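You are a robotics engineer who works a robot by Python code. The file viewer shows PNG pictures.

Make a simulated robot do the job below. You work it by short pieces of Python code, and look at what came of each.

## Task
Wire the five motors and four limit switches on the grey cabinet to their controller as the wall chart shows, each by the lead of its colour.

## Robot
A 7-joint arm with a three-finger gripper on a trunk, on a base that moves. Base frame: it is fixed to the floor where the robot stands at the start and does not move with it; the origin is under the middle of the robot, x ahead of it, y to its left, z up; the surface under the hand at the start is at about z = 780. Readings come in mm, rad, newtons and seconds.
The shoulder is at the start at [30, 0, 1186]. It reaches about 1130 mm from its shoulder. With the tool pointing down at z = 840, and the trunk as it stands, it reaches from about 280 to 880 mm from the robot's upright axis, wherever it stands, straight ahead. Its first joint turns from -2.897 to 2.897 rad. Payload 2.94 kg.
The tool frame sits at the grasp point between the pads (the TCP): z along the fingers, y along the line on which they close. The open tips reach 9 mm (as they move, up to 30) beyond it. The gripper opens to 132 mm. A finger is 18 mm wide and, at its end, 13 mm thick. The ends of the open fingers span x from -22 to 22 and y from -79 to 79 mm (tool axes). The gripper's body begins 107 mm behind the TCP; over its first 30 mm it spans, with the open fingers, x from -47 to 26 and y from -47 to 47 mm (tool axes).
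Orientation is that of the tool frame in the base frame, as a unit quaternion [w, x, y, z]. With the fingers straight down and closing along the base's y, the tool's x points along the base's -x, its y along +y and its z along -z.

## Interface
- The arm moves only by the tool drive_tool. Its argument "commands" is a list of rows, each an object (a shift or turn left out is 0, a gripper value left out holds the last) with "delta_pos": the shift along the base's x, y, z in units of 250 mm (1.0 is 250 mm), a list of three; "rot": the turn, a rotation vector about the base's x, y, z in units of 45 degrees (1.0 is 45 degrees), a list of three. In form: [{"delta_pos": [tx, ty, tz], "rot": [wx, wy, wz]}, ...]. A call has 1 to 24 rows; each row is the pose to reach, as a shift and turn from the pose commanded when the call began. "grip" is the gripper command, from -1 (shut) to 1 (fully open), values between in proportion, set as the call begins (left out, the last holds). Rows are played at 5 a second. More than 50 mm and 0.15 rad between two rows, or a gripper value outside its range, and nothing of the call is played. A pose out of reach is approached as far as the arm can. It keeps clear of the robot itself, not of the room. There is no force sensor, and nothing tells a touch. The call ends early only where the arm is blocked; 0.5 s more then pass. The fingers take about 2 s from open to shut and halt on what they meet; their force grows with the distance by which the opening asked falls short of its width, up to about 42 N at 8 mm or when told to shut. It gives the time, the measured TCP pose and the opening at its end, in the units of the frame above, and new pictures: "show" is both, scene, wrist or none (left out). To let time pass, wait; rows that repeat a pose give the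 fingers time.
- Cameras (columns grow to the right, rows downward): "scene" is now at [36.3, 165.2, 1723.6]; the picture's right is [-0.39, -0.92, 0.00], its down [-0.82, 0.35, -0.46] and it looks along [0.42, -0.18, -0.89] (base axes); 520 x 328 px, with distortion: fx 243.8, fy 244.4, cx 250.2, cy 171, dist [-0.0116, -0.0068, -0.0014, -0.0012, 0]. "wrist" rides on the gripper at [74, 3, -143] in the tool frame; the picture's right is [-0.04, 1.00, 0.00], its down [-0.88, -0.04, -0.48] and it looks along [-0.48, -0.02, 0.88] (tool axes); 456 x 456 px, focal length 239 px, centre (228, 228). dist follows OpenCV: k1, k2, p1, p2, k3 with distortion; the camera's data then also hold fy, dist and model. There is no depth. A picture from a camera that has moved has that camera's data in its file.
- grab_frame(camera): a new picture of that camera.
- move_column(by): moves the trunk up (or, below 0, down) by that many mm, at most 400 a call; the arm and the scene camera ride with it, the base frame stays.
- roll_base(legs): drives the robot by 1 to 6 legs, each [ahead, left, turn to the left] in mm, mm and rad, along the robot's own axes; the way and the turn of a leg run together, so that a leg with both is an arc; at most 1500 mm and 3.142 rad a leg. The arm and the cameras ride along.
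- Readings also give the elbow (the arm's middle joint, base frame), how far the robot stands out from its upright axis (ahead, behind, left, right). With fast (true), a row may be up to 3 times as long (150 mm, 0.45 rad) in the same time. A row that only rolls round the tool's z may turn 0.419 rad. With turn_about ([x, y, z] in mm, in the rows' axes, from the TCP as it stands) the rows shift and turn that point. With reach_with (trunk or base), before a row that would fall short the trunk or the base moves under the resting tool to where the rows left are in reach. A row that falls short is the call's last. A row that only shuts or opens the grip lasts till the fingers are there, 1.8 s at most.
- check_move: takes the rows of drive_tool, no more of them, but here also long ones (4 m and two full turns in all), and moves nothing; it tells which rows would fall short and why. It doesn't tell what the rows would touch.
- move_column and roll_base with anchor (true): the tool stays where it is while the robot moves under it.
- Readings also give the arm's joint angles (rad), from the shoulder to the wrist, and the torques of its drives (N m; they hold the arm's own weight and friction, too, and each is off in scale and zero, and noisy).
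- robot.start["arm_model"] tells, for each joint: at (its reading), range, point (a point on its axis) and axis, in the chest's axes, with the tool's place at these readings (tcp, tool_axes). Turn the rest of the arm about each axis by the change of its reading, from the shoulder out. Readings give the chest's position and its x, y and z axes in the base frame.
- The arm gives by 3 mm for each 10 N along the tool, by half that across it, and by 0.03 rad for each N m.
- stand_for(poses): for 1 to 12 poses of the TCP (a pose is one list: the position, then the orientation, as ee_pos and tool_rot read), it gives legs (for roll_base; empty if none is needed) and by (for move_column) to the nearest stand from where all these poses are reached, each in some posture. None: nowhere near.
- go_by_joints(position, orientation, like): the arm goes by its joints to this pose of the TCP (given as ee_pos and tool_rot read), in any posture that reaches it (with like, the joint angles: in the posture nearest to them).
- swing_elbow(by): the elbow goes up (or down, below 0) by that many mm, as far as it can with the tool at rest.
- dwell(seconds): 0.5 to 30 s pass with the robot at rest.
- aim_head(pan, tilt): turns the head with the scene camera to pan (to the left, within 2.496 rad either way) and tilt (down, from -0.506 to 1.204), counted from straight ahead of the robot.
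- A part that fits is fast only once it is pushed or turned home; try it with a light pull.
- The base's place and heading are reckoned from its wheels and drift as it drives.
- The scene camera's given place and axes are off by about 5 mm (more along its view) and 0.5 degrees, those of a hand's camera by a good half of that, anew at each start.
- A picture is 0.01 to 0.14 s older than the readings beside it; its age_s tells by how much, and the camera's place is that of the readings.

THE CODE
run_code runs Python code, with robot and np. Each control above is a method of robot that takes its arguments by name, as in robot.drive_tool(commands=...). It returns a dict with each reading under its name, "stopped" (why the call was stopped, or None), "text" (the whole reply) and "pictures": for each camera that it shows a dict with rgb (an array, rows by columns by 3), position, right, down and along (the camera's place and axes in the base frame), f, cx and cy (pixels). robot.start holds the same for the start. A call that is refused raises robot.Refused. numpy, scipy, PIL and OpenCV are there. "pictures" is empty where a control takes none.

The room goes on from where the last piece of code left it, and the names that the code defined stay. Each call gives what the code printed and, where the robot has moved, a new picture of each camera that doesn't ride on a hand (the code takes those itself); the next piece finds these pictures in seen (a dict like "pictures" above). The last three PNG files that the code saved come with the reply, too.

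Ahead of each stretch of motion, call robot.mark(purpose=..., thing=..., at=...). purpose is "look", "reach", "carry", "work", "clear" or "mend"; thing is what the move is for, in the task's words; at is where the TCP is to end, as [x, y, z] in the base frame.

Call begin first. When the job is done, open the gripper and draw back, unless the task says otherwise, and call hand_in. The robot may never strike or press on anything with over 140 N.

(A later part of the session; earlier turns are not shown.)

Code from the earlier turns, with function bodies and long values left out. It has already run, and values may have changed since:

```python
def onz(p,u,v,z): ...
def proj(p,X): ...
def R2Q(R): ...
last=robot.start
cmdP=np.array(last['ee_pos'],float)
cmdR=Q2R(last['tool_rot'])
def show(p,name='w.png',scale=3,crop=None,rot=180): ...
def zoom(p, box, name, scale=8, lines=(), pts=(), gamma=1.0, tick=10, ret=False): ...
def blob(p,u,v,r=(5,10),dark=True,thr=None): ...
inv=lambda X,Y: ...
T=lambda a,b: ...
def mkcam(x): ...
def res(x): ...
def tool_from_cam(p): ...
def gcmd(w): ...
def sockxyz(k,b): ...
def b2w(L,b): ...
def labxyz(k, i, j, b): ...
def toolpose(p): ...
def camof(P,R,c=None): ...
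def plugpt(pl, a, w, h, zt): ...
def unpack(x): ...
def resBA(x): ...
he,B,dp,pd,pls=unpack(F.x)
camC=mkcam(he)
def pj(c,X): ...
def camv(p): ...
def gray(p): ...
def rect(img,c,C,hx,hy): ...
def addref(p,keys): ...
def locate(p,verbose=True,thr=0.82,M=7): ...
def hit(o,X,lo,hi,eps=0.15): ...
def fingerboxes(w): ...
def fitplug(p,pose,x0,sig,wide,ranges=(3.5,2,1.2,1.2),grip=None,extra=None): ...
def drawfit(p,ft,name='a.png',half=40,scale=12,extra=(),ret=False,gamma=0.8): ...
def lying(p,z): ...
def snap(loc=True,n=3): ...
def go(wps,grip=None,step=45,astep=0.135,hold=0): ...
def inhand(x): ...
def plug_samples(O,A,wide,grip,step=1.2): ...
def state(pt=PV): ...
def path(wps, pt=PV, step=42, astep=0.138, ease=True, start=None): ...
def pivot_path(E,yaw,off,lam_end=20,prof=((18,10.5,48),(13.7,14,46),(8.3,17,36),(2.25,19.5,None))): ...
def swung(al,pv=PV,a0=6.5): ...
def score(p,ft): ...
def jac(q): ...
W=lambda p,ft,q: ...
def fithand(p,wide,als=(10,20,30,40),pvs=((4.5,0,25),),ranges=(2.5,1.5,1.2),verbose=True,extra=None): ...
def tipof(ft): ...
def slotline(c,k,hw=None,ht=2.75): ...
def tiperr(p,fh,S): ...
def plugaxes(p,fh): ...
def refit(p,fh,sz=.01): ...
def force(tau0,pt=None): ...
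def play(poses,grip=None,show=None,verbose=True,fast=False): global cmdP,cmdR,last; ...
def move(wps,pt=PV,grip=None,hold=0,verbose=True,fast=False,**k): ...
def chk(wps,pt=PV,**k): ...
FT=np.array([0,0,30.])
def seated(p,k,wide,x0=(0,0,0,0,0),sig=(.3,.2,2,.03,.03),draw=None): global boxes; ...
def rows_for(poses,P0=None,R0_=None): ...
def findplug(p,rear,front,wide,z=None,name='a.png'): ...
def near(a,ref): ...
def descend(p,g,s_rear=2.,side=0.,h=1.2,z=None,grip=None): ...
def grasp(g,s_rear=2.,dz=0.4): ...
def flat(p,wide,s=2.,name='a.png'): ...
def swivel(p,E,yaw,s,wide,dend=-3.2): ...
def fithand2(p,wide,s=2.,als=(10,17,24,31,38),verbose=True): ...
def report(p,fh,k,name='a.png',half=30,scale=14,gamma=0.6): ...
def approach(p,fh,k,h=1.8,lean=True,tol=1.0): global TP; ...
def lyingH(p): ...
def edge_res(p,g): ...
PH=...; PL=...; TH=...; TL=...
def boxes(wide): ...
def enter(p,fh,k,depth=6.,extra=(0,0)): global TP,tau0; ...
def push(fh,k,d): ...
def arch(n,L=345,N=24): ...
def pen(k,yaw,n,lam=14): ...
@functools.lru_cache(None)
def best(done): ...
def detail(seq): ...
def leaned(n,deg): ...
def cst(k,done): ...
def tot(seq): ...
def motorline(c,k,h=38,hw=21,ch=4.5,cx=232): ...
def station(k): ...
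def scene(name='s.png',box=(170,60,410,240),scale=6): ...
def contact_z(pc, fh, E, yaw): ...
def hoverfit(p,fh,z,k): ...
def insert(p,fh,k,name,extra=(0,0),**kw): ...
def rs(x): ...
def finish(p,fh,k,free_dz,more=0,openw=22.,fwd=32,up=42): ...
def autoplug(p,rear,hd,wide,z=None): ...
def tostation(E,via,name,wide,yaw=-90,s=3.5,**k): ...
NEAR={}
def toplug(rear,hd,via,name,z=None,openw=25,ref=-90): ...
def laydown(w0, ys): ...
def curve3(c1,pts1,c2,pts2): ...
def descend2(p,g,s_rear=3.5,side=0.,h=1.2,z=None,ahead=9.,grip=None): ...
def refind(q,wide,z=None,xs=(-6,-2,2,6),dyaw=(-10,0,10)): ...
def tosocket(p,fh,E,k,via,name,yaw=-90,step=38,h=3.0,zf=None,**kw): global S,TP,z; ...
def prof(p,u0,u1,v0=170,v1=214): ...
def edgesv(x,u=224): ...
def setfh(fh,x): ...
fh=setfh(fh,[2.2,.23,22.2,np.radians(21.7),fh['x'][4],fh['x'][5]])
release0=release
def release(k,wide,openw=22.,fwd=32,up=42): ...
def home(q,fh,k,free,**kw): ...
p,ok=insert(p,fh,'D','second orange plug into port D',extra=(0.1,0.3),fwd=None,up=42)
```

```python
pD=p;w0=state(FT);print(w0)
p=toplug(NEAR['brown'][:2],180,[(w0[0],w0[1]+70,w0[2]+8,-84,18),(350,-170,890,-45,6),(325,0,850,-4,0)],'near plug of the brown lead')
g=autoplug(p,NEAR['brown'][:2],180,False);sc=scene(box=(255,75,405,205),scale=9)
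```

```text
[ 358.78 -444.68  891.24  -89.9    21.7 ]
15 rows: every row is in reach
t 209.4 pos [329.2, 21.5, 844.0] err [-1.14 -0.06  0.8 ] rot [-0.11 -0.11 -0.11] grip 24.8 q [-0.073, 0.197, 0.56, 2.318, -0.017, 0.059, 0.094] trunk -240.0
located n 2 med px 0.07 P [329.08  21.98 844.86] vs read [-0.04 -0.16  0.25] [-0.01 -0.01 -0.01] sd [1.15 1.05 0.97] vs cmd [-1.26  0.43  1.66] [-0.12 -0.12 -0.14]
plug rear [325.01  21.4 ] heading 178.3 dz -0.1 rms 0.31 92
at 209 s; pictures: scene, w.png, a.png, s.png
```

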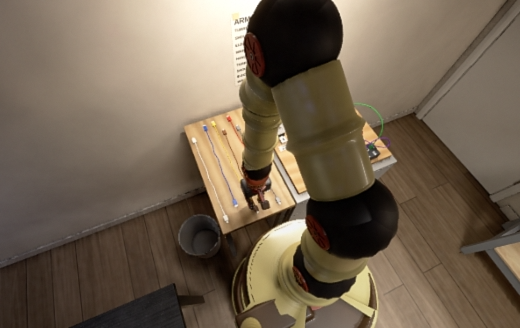

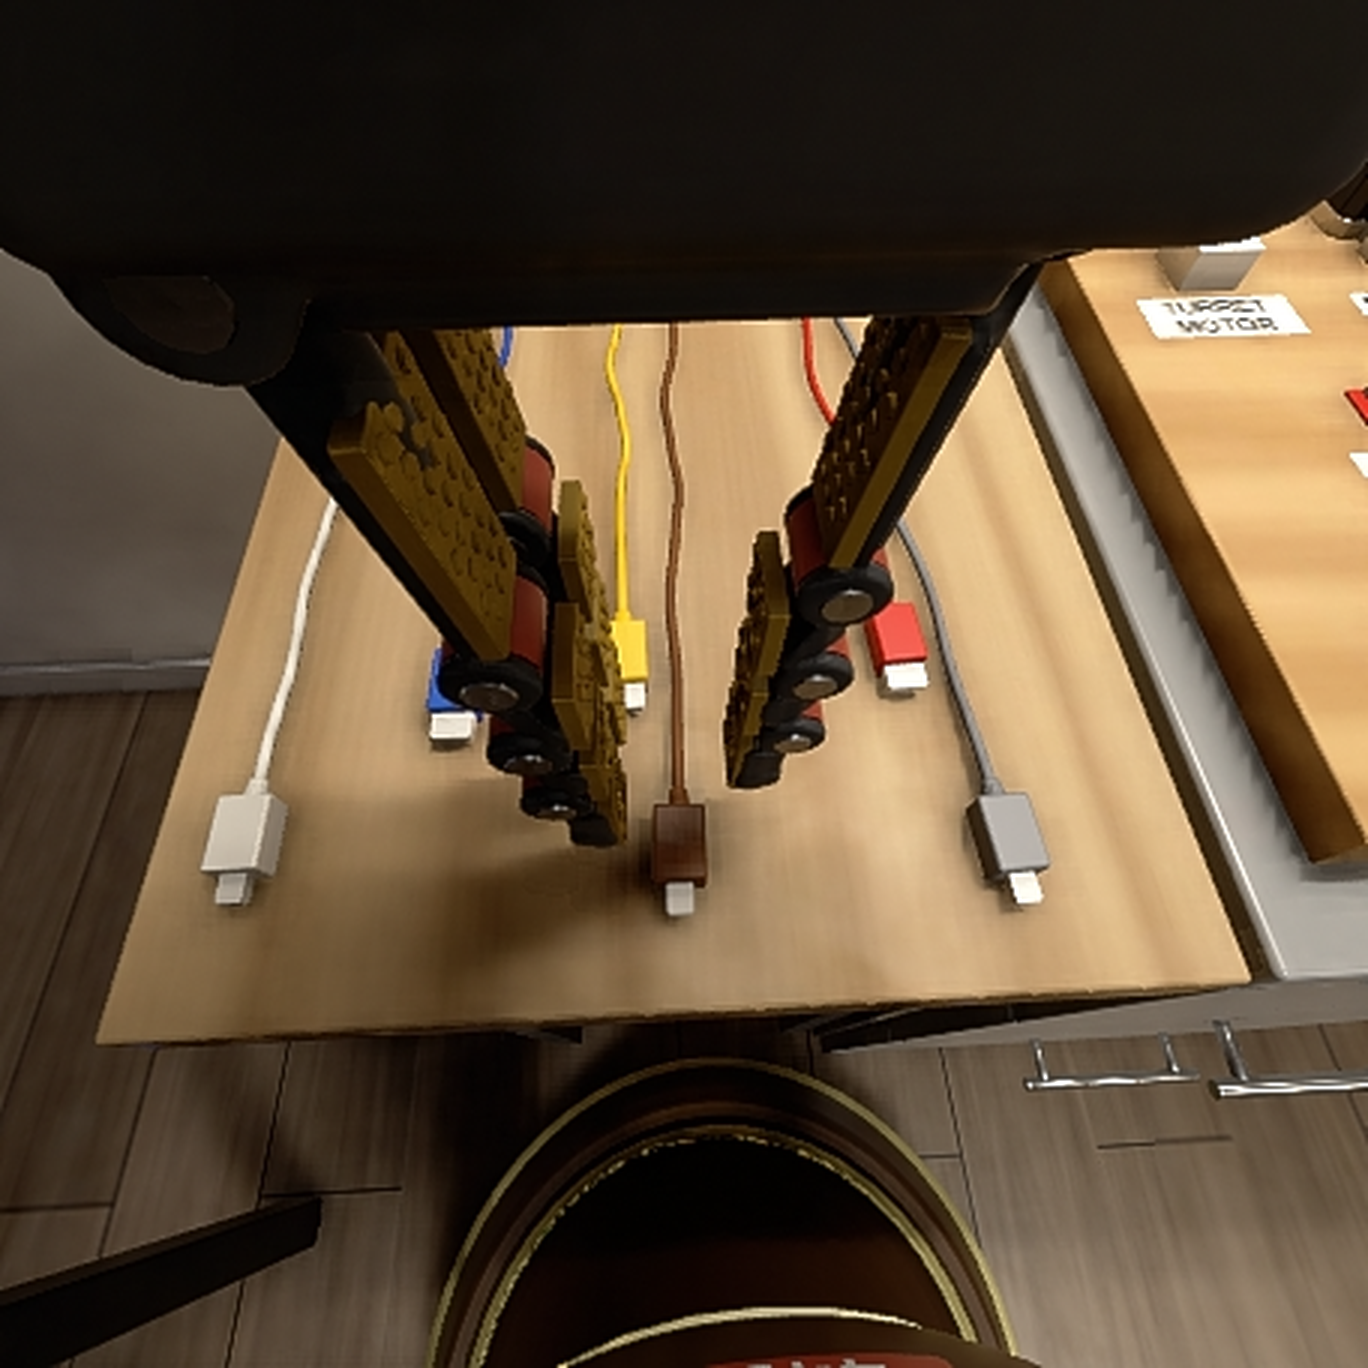

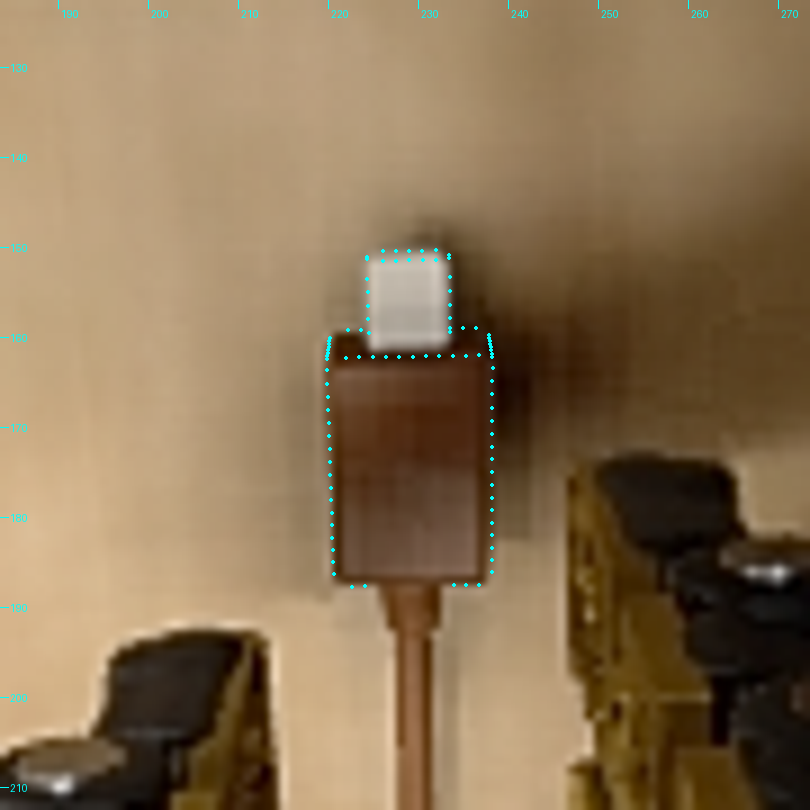

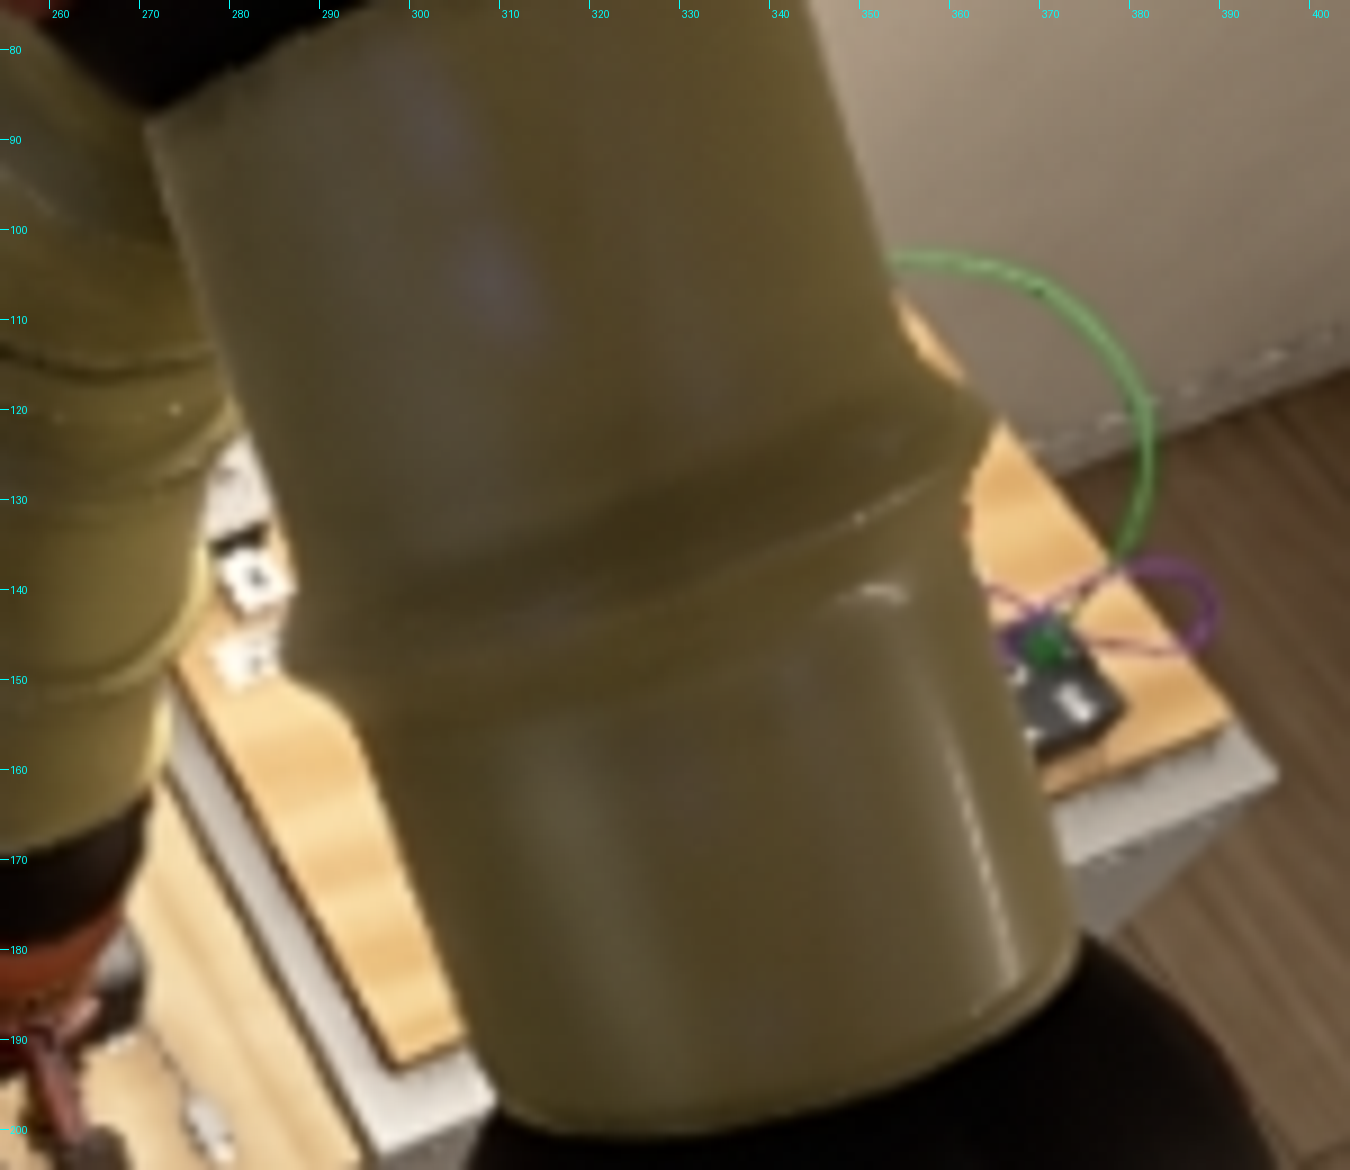

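```python
def curveS(sc,pts1,c2,pts2,zr=(805,1060),pr=True):
    L=np.array([inv(*u) for u in pts2]);tt=np.linspace(0,len(L)-1,400);Lf=np.c_[np.interp(tt,range(len(L)),L[:,0]),np.interp(tt,range(len(L)),L[:,1])]
    out=[]
    for u in pts1:
        zs=np.arange(*zr,.5);Ps=np.array([onz(sc,*u,zz) for zz in zs]);uv=np.array([proj(c2,P_) for P_ in Ps]).reshape(-1,2)
        d=np.linalg.norm(uv[:,None]-Lf[None],axis=2).min(1);j=d.argmin();out.append(Ps[j])
        if pr: print(u,np.round(Ps[j]),'%.1f'%d[j])
    return np.array(out)
cD=camv(pD)
GR=curveS(sc,[(338,115.5),(341,109),(346,105.5),(354,103),(360,103.5),(366,105),(372,108.5),(377,113),(381,119),(382,125),(381.5,131),(379,137),(375,141.5)],cD,[(95,805),(50,760),(10,710),(15,620),(50,520),(100,450),(200,385),(300,355),(410,352),(520,378),(570,410),(620,470),(655,540),(665,600),(668,660)])
print()
OR=curveS(sc,[(314,122),(320,122.5),(326,125.2),(331,129.7),(336,135.2),(349,142.3)],cD,[(0,1010),(150,985),(290,945),(350,922),(400,893),(450,855),(545,820),(640,798)])
print()
PU=curveS(sc,[(365,140),(368,141.7),(378,146.5),(384,147)],cD,[(330,915),(325,870),(350,825),(420,775),(495,750),(630,685),(690,668),(735,630)],zr=(820,930))
```

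```text
(338, 115.5) [ 528. -459.  882.] 0.2
(341, 109) [ 540. -474.  903.] 0.3
(346, 105.5) [ 537. -490.  921.] 0.4
(354, 103) [ 520. -508.  946.] 0.4
(360, 103.5) [ 500. -517.  960.] 0.3
(366, 105) [ 479. -527.  968.] 0.3
(372, 108.5) [ 453. -536.  970.] 0.2
(377, 113) [ 428. -543.  968.] 0.3
(381, 119) [ 402. -548.  958.] 0.2
(382, 125) [ 383. -548.  942.] 0.3
(381.5, 131) [ 370. -549.  920.] 0.1
(379, 137) [ 361. -547.  891.] 0.1
(375, 141.5) [ 359. -540.  865.] 0.2

(314, 122) [ 584. -392.  805.] 66.8
(320, 122.5) [ 571. -416.  805.] 18.8
(326, 125.2) [ 546. -434.  805.] 2.2
(331, 129.7) [ 515. -442.  805.] 1.3
(336, 135.2) [ 480. -447.  805.] 6.6
(349, 142.3) [ 424. -480.  805.] 9.4

(365, 140) [ 384. -510.  859.] 0.1
(368, 141.7) [ 370. -512.  864.] 0.1
(378, 146.5) [ 349. -571.  823.] 0.3
(384, 147) [ 330. -578.  842.] 2.0
at 209 s; pictures: none, as the robot has not moved
```

```python
p,g=descend(p,g,3.5,0,1.6)
assert g['rms']<.45 and abs(g['O'][0]-3.5)<3
grasp(g,3.5);assert 13.5<last['grip_width']<16
w0=state();wp=[w0+[5,0,40,0,0],(w0[0]+108,w0[1]-8,1000,0,0),(595,w0[1]-25,1165,0,0),(655,-110,1195,0,0),(660,-250,1190,0,0)]
if chk(wp):
    robot.mark(purpose='carry',thing='brown lead',at=[660,-250,1215])
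    move(wp);p=snap();show(p);sc=scene(box=(220,30,380,170),scale=8)
```

```text
t 210.9 pos [328.7, 22.8, 813.5] err [-1.    1.87  2.36] rot [-0.12 -0.11  0.28] grip 24.8 q [-0.072, 0.227, 0.632, 2.264, -0.07, 0.014, 0.166] trunk -235.0
no board patches; P [328.49  22.6  813.52] vs cmd [-1.21  1.67  2.38]
in tool [ 2.87  0.42 27.29] yaw err 0.5 rms 0.39 tip height 2.3 [-0.83, -17.97, -14.08, -1.18, -0.02, 0.26, -0.04]
t 212.6 pos [328.9, 22.9, 813.8] err [-0.82  1.55  2.26] rot [-0.11  0.12  0.28] grip 14.7 q [-0.073, 0.222, 0.637, 2.26, -0.075, 0.021, 0.173] trunk -227.0
19 rows: every row is in reach
t 217.5 pos [666.4, -250.8, 1216.4] err [-0.1 -0.8  1.7] rot [ 0.11 -0.11 -0.23] grip 15.1 q [0.379, 0.531, 0.003, 1.227, 0.003, 1.372, -0.377] trunk -227.0
located n 9 med px 0.11 P [ 666.56 -250.45 1217.04] vs read [ 0.38  0.43 -0.06] [ 0.08 -0.02 -0.06] sd [0.9  0.88 0.79] vs cmd [ 0.06 -0.45  2.34] [ 0.15 -0.11 -0.26]
at 220 s; pictures: scene, b.png, w.png, s.png
```

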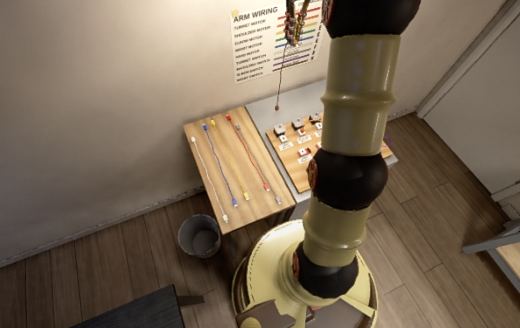

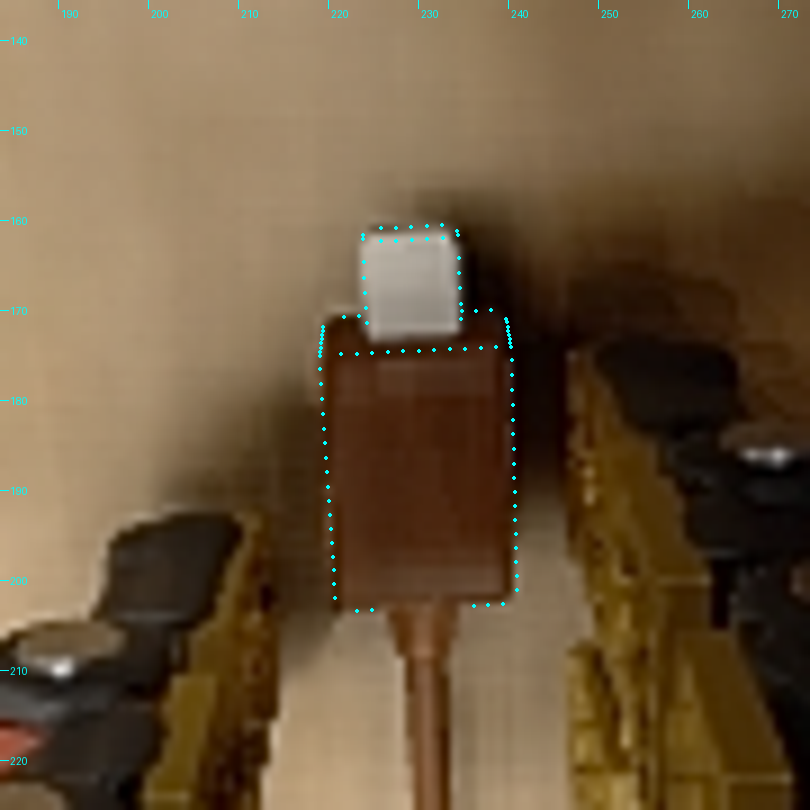

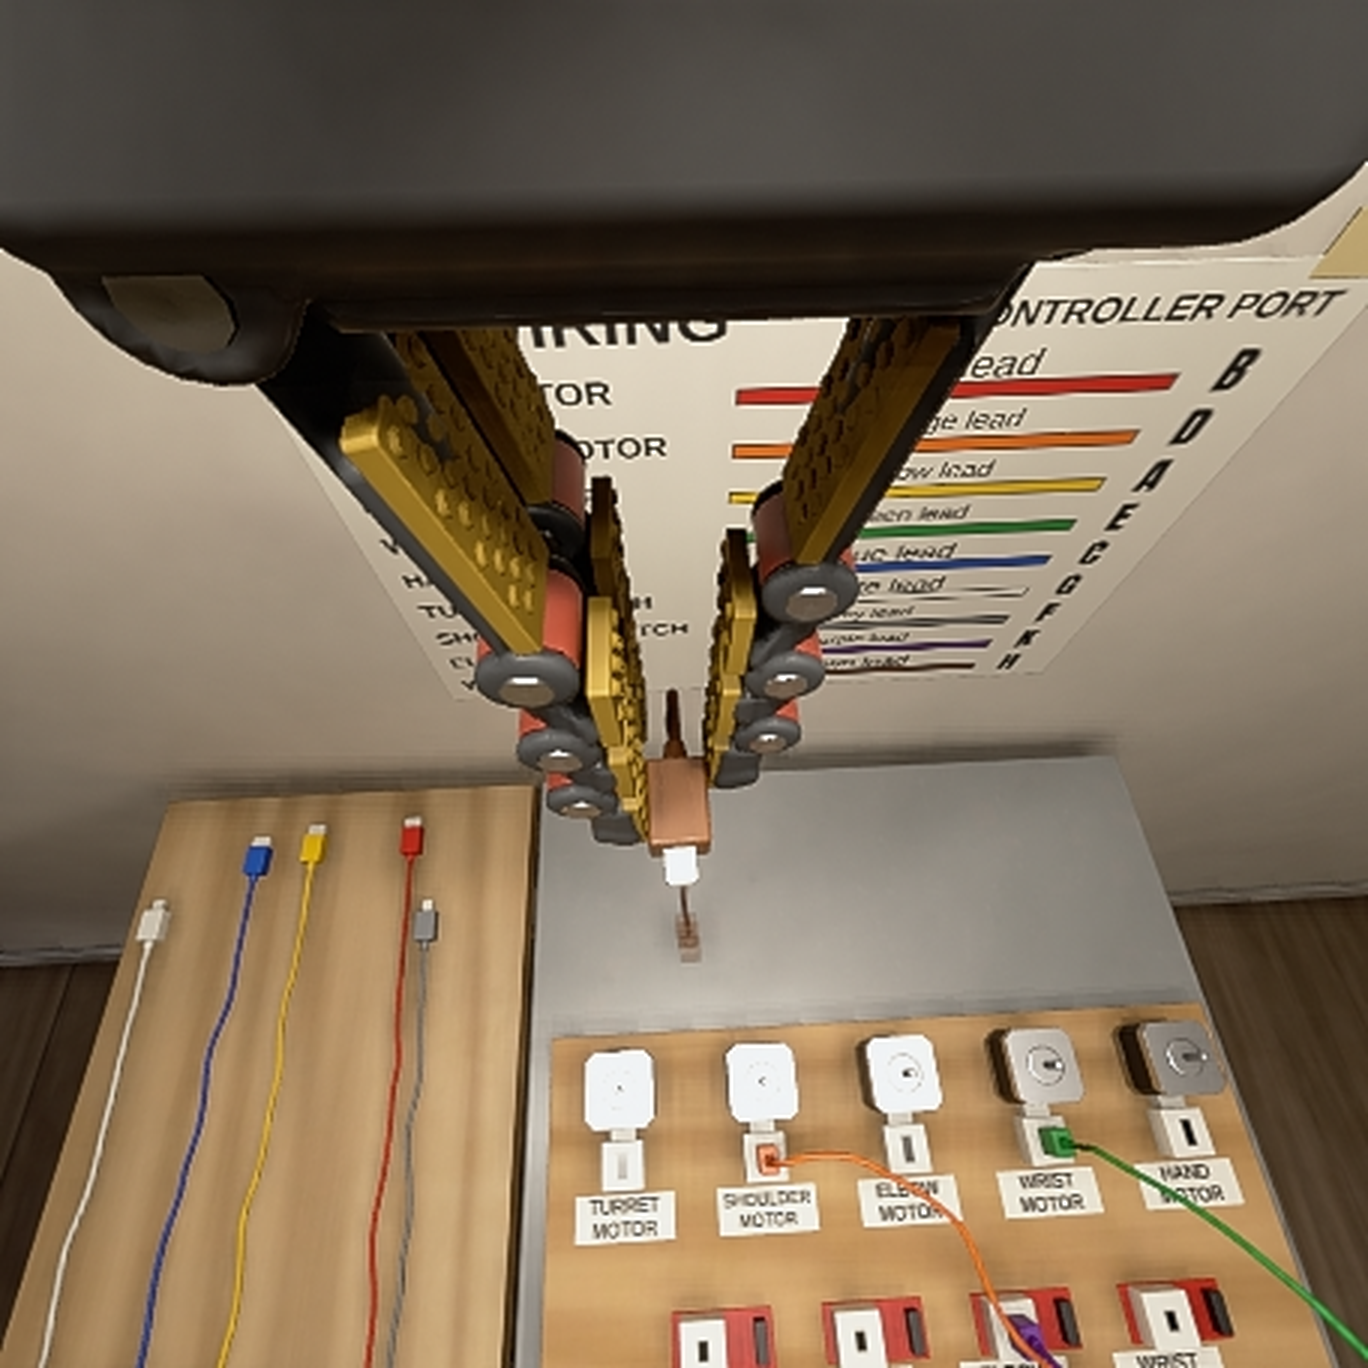

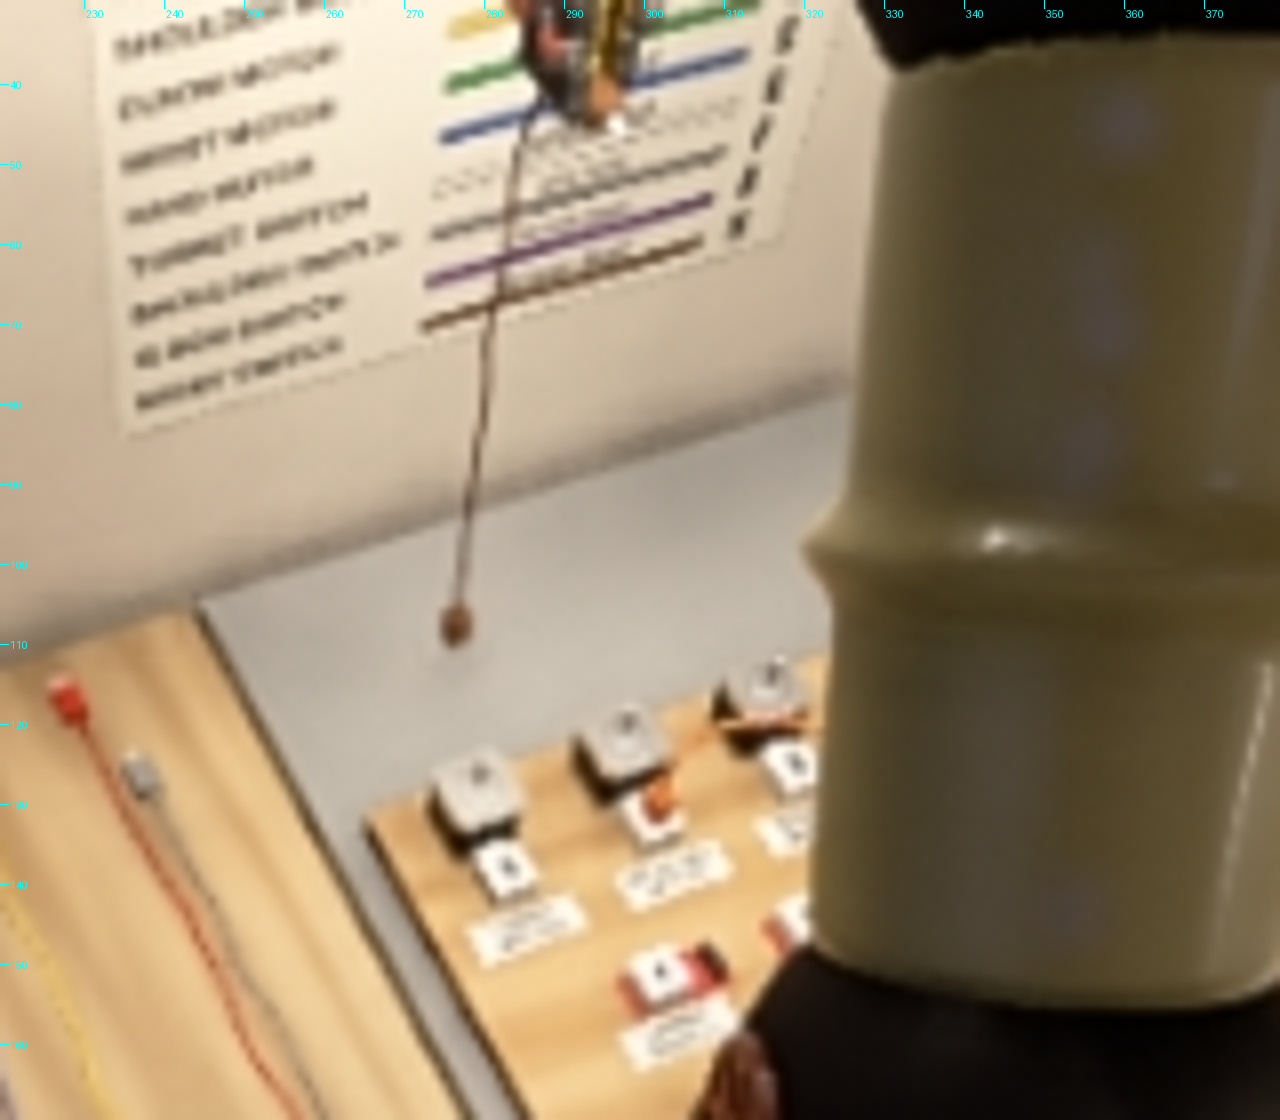

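```python
E=station('m3')
p,fh=tostation(E,[(680,-270,1180,0,0),(690,-286,1150,0,0),(668,-322,1100,-8,0),(642,-388,1022,-45,12),(607,-434,945,-82,36)],'brown lead',False,step=26)
sc=scene(box=(230,70,380,190),scale=8)
```

```text
18 rows: every row is in reach
t 225.6 pos [591.6, -422.7, 874.5] err [ 1.08 -1.38  2.56] rot [-0.09  0.18  0.01] grip 15.1 q [0.379, 0.567, 0.682, 1.335, -1.403, 0.777, 2.37] trunk -227.0
located n 2 med px 0.13 P [ 591.41 -421.08  873.98] vs read [-0.1   0.21 -0.51] [-0.01 -0.03 -0.01] sd [0.35 0.69 0.57] vs cmd [0.89 0.23 2.04] [-0.09  0.16 -0.02]
in hand [ 3.84  0.67 24.77] 88.5 rms 0.33
pivot at [  2.33 -26.8   11.06]
at 226 s; pictures: scene, w.png, a.png, s.png
```

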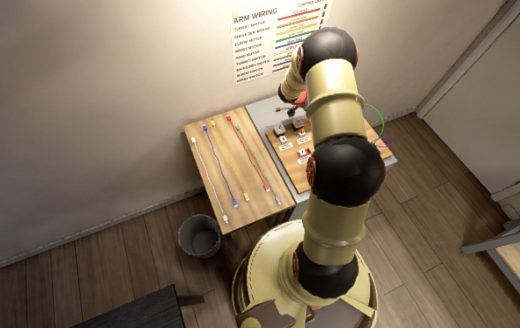

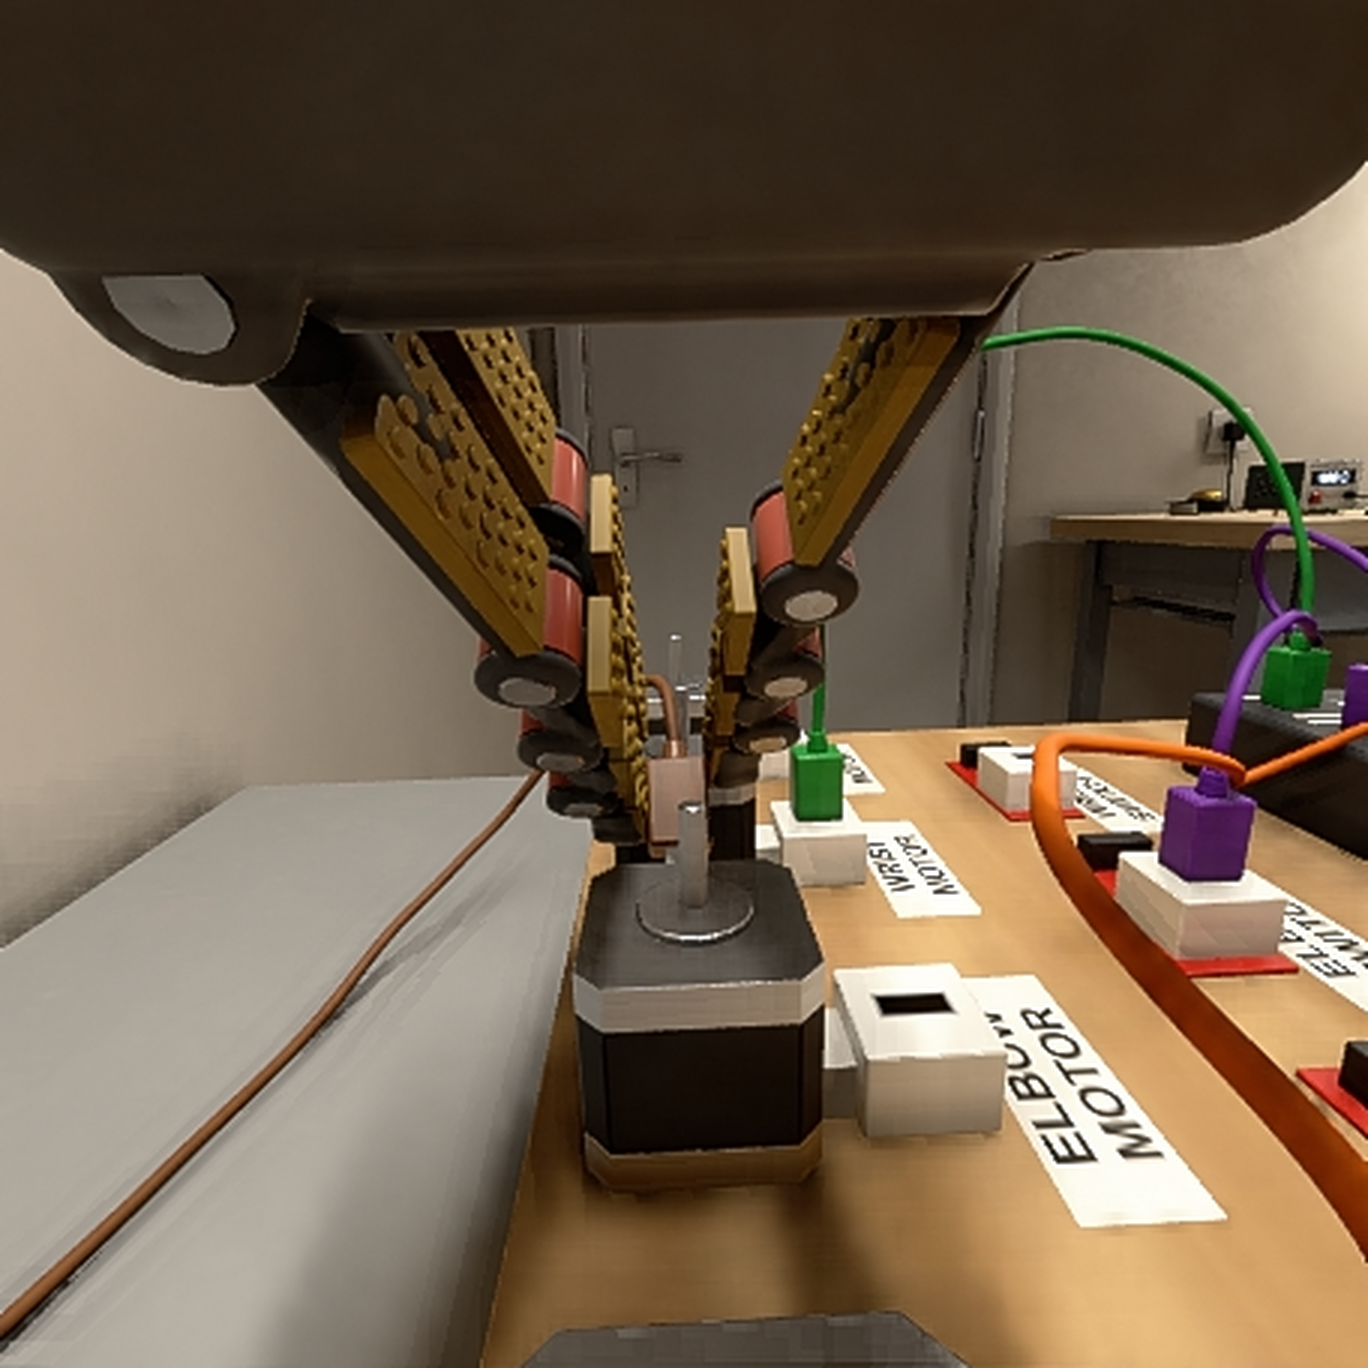

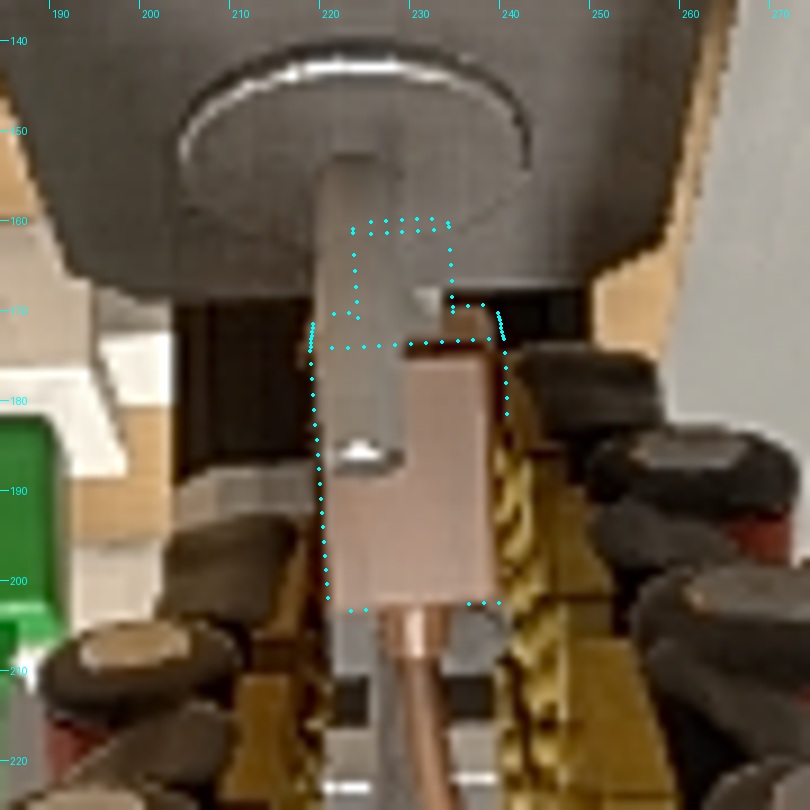

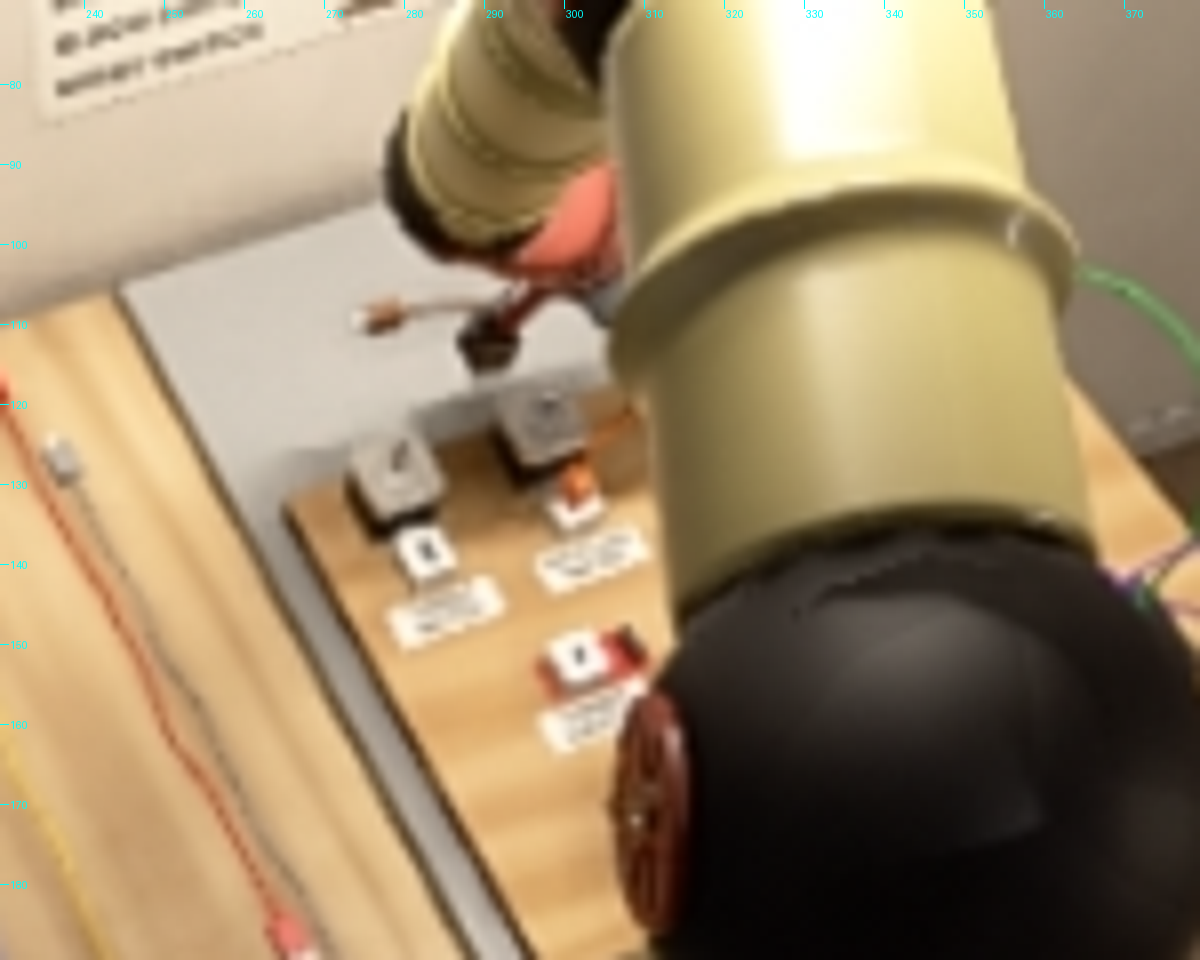

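```python
robot.mark(purpose='work',thing='brown lead plug (swivel upright in the fingers)',at=list(E+[0,5,45]))
p,fh=swivel(p,E,-90,3.7,False,-3.4);prof(p,223,225,172,214);print(edgesv(fh['x']))
```

```text
t 228.4 pos [587.9, -405.5, 886.8] err [-1.12 -2.68  1.3 ] rot [-0.44  0.21 -0.2 ] grip 15.1 q [0.508, 0.6, 0.412, 1.438, -0.585, 0.592, 1.541] trunk -231.0
located n 4 med px 0.07 P [ 588.06 -404.06  887.7 ] vs read [0.23 0.35 0.27] [-0.   -0.08 -0.05] sd [0.26 0.24 0.4 ] vs cmd [-0.96 -1.24  2.2 ] [-0.39  0.12 -0.23]
in hand [ 2.3   0.43 22.43] alpha 19.8 rms 0.26 [0.19 0.49 0.55 0.19]
tongue top root/tip (back,up) [(np.float64(-0.5), np.float64(2.5)), (np.float64(-0.5), np.float64(-5.2))]
172 [58 52 45] | 173 [92 86 79] | 174 [93 88 81] | 175 [81 75 69] | 176 [73 68 62] | 177 [65 60 54] | 178 [52 48 42] | 179 [39 33 28] | 180 [42 35 31] | 181 [12  3  1] | 182 [11  2  0] | 183 [13  3  2] | 184 [13  3  2] | 185 [14  3  1] | 186 [15  3  2] | 187 [16  4  2] | 188 [17  3  2] | 189 [19  4  3] | 190 [21  5  3] | 191 [22  6  4] | 192 [19  4  1] | 193 [18  3  2] | 194 [17  3  2] | 195 [16  3  2] | 196 [17  3  1] | 197 [18  3  0] | 198 [21  5  1] | 199 [71 50 39] | 200 [53 26 11] | 201 [52 21  4] | 202 [57 25  7] | 203 [60 27  9] | 204 [61 28 10] | 205 [61 28  9] | 206 [64 30 10] | 207 [68 33 11] | 208 [72 37 15] | 209 [72 42 22] | 210 [35 13  0] | 211 [24 10  2] | 212 [23 13  7] | 213 [22 13  7] | 
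[177.68 180.16 198.66 209.51]
at 229 s; pictures: scene, a.png
```

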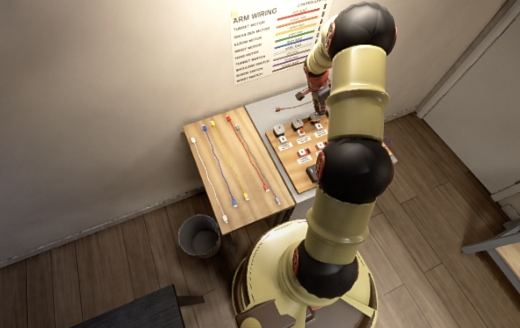

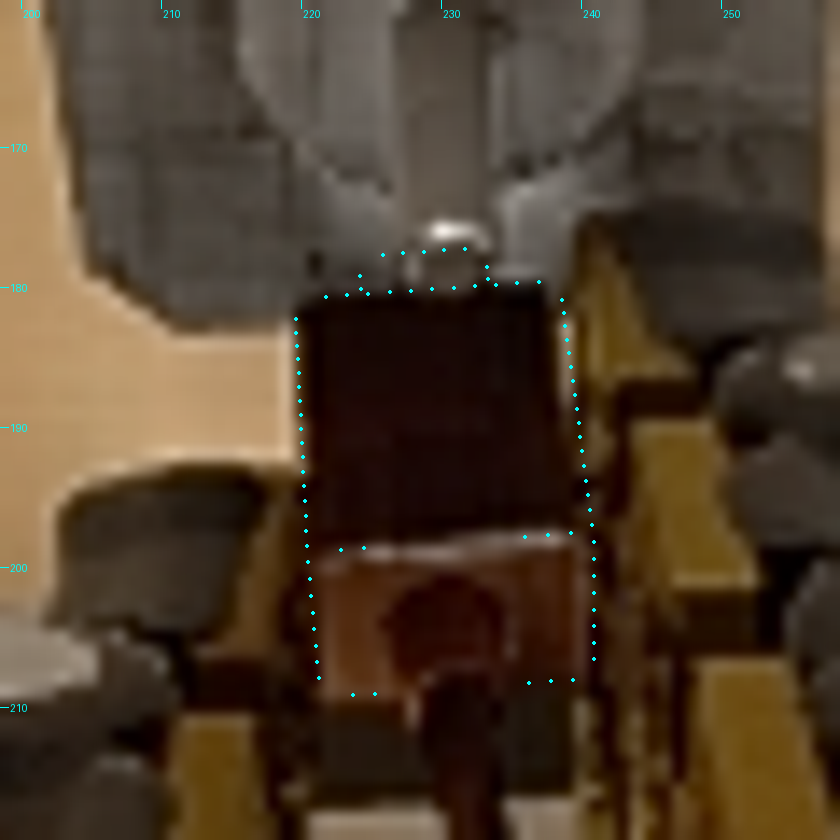

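```python
p,fh=tosocket(p,fh,E,'s4',[(580,-420,885),(530,-432,905),(478,-468,905),(460,-506,880)],'brown lead plug to the wrist switch socket',step=28,zf=22.3)
sc=scene(box=(250,70,400,200),scale=8)
```

```text
8 rows: every row is in reach
t 231.5 pos [456.2, -517.3, 876.8] err [-2.78  0.78  1.09] rot [-0.16  0.25 -0.06] grip 15.1 q [0.789, 0.539, 0.461, 1.513, -0.562, 0.449, 1.271] trunk -231.0
located n 6 med px 0.11 P [ 457.75 -516.77  877.37] vs read [ 1.53 -0.01  0.44] [-0.02  0.01 -0.06] sd [0.24 0.21 0.29] vs cmd [-1.23  1.31  1.66] [-0.15  0.26 -0.18]
[(19.8, 2.1, 2.26), (20.3, 1.9, 2.36), (20.4, 1.9, 2.37), (20.5, 1.9, 2.33), (26.5, 2.0, 2.19)] -> [ 1.92  0.04 22.3 ] 20.4
s4 tip err [-0.44  1.15  4.91] axis tilt [-1.6   1.42] yaw -0.1
at 232 s; pictures: scene, w.png, a.png, s.png
```

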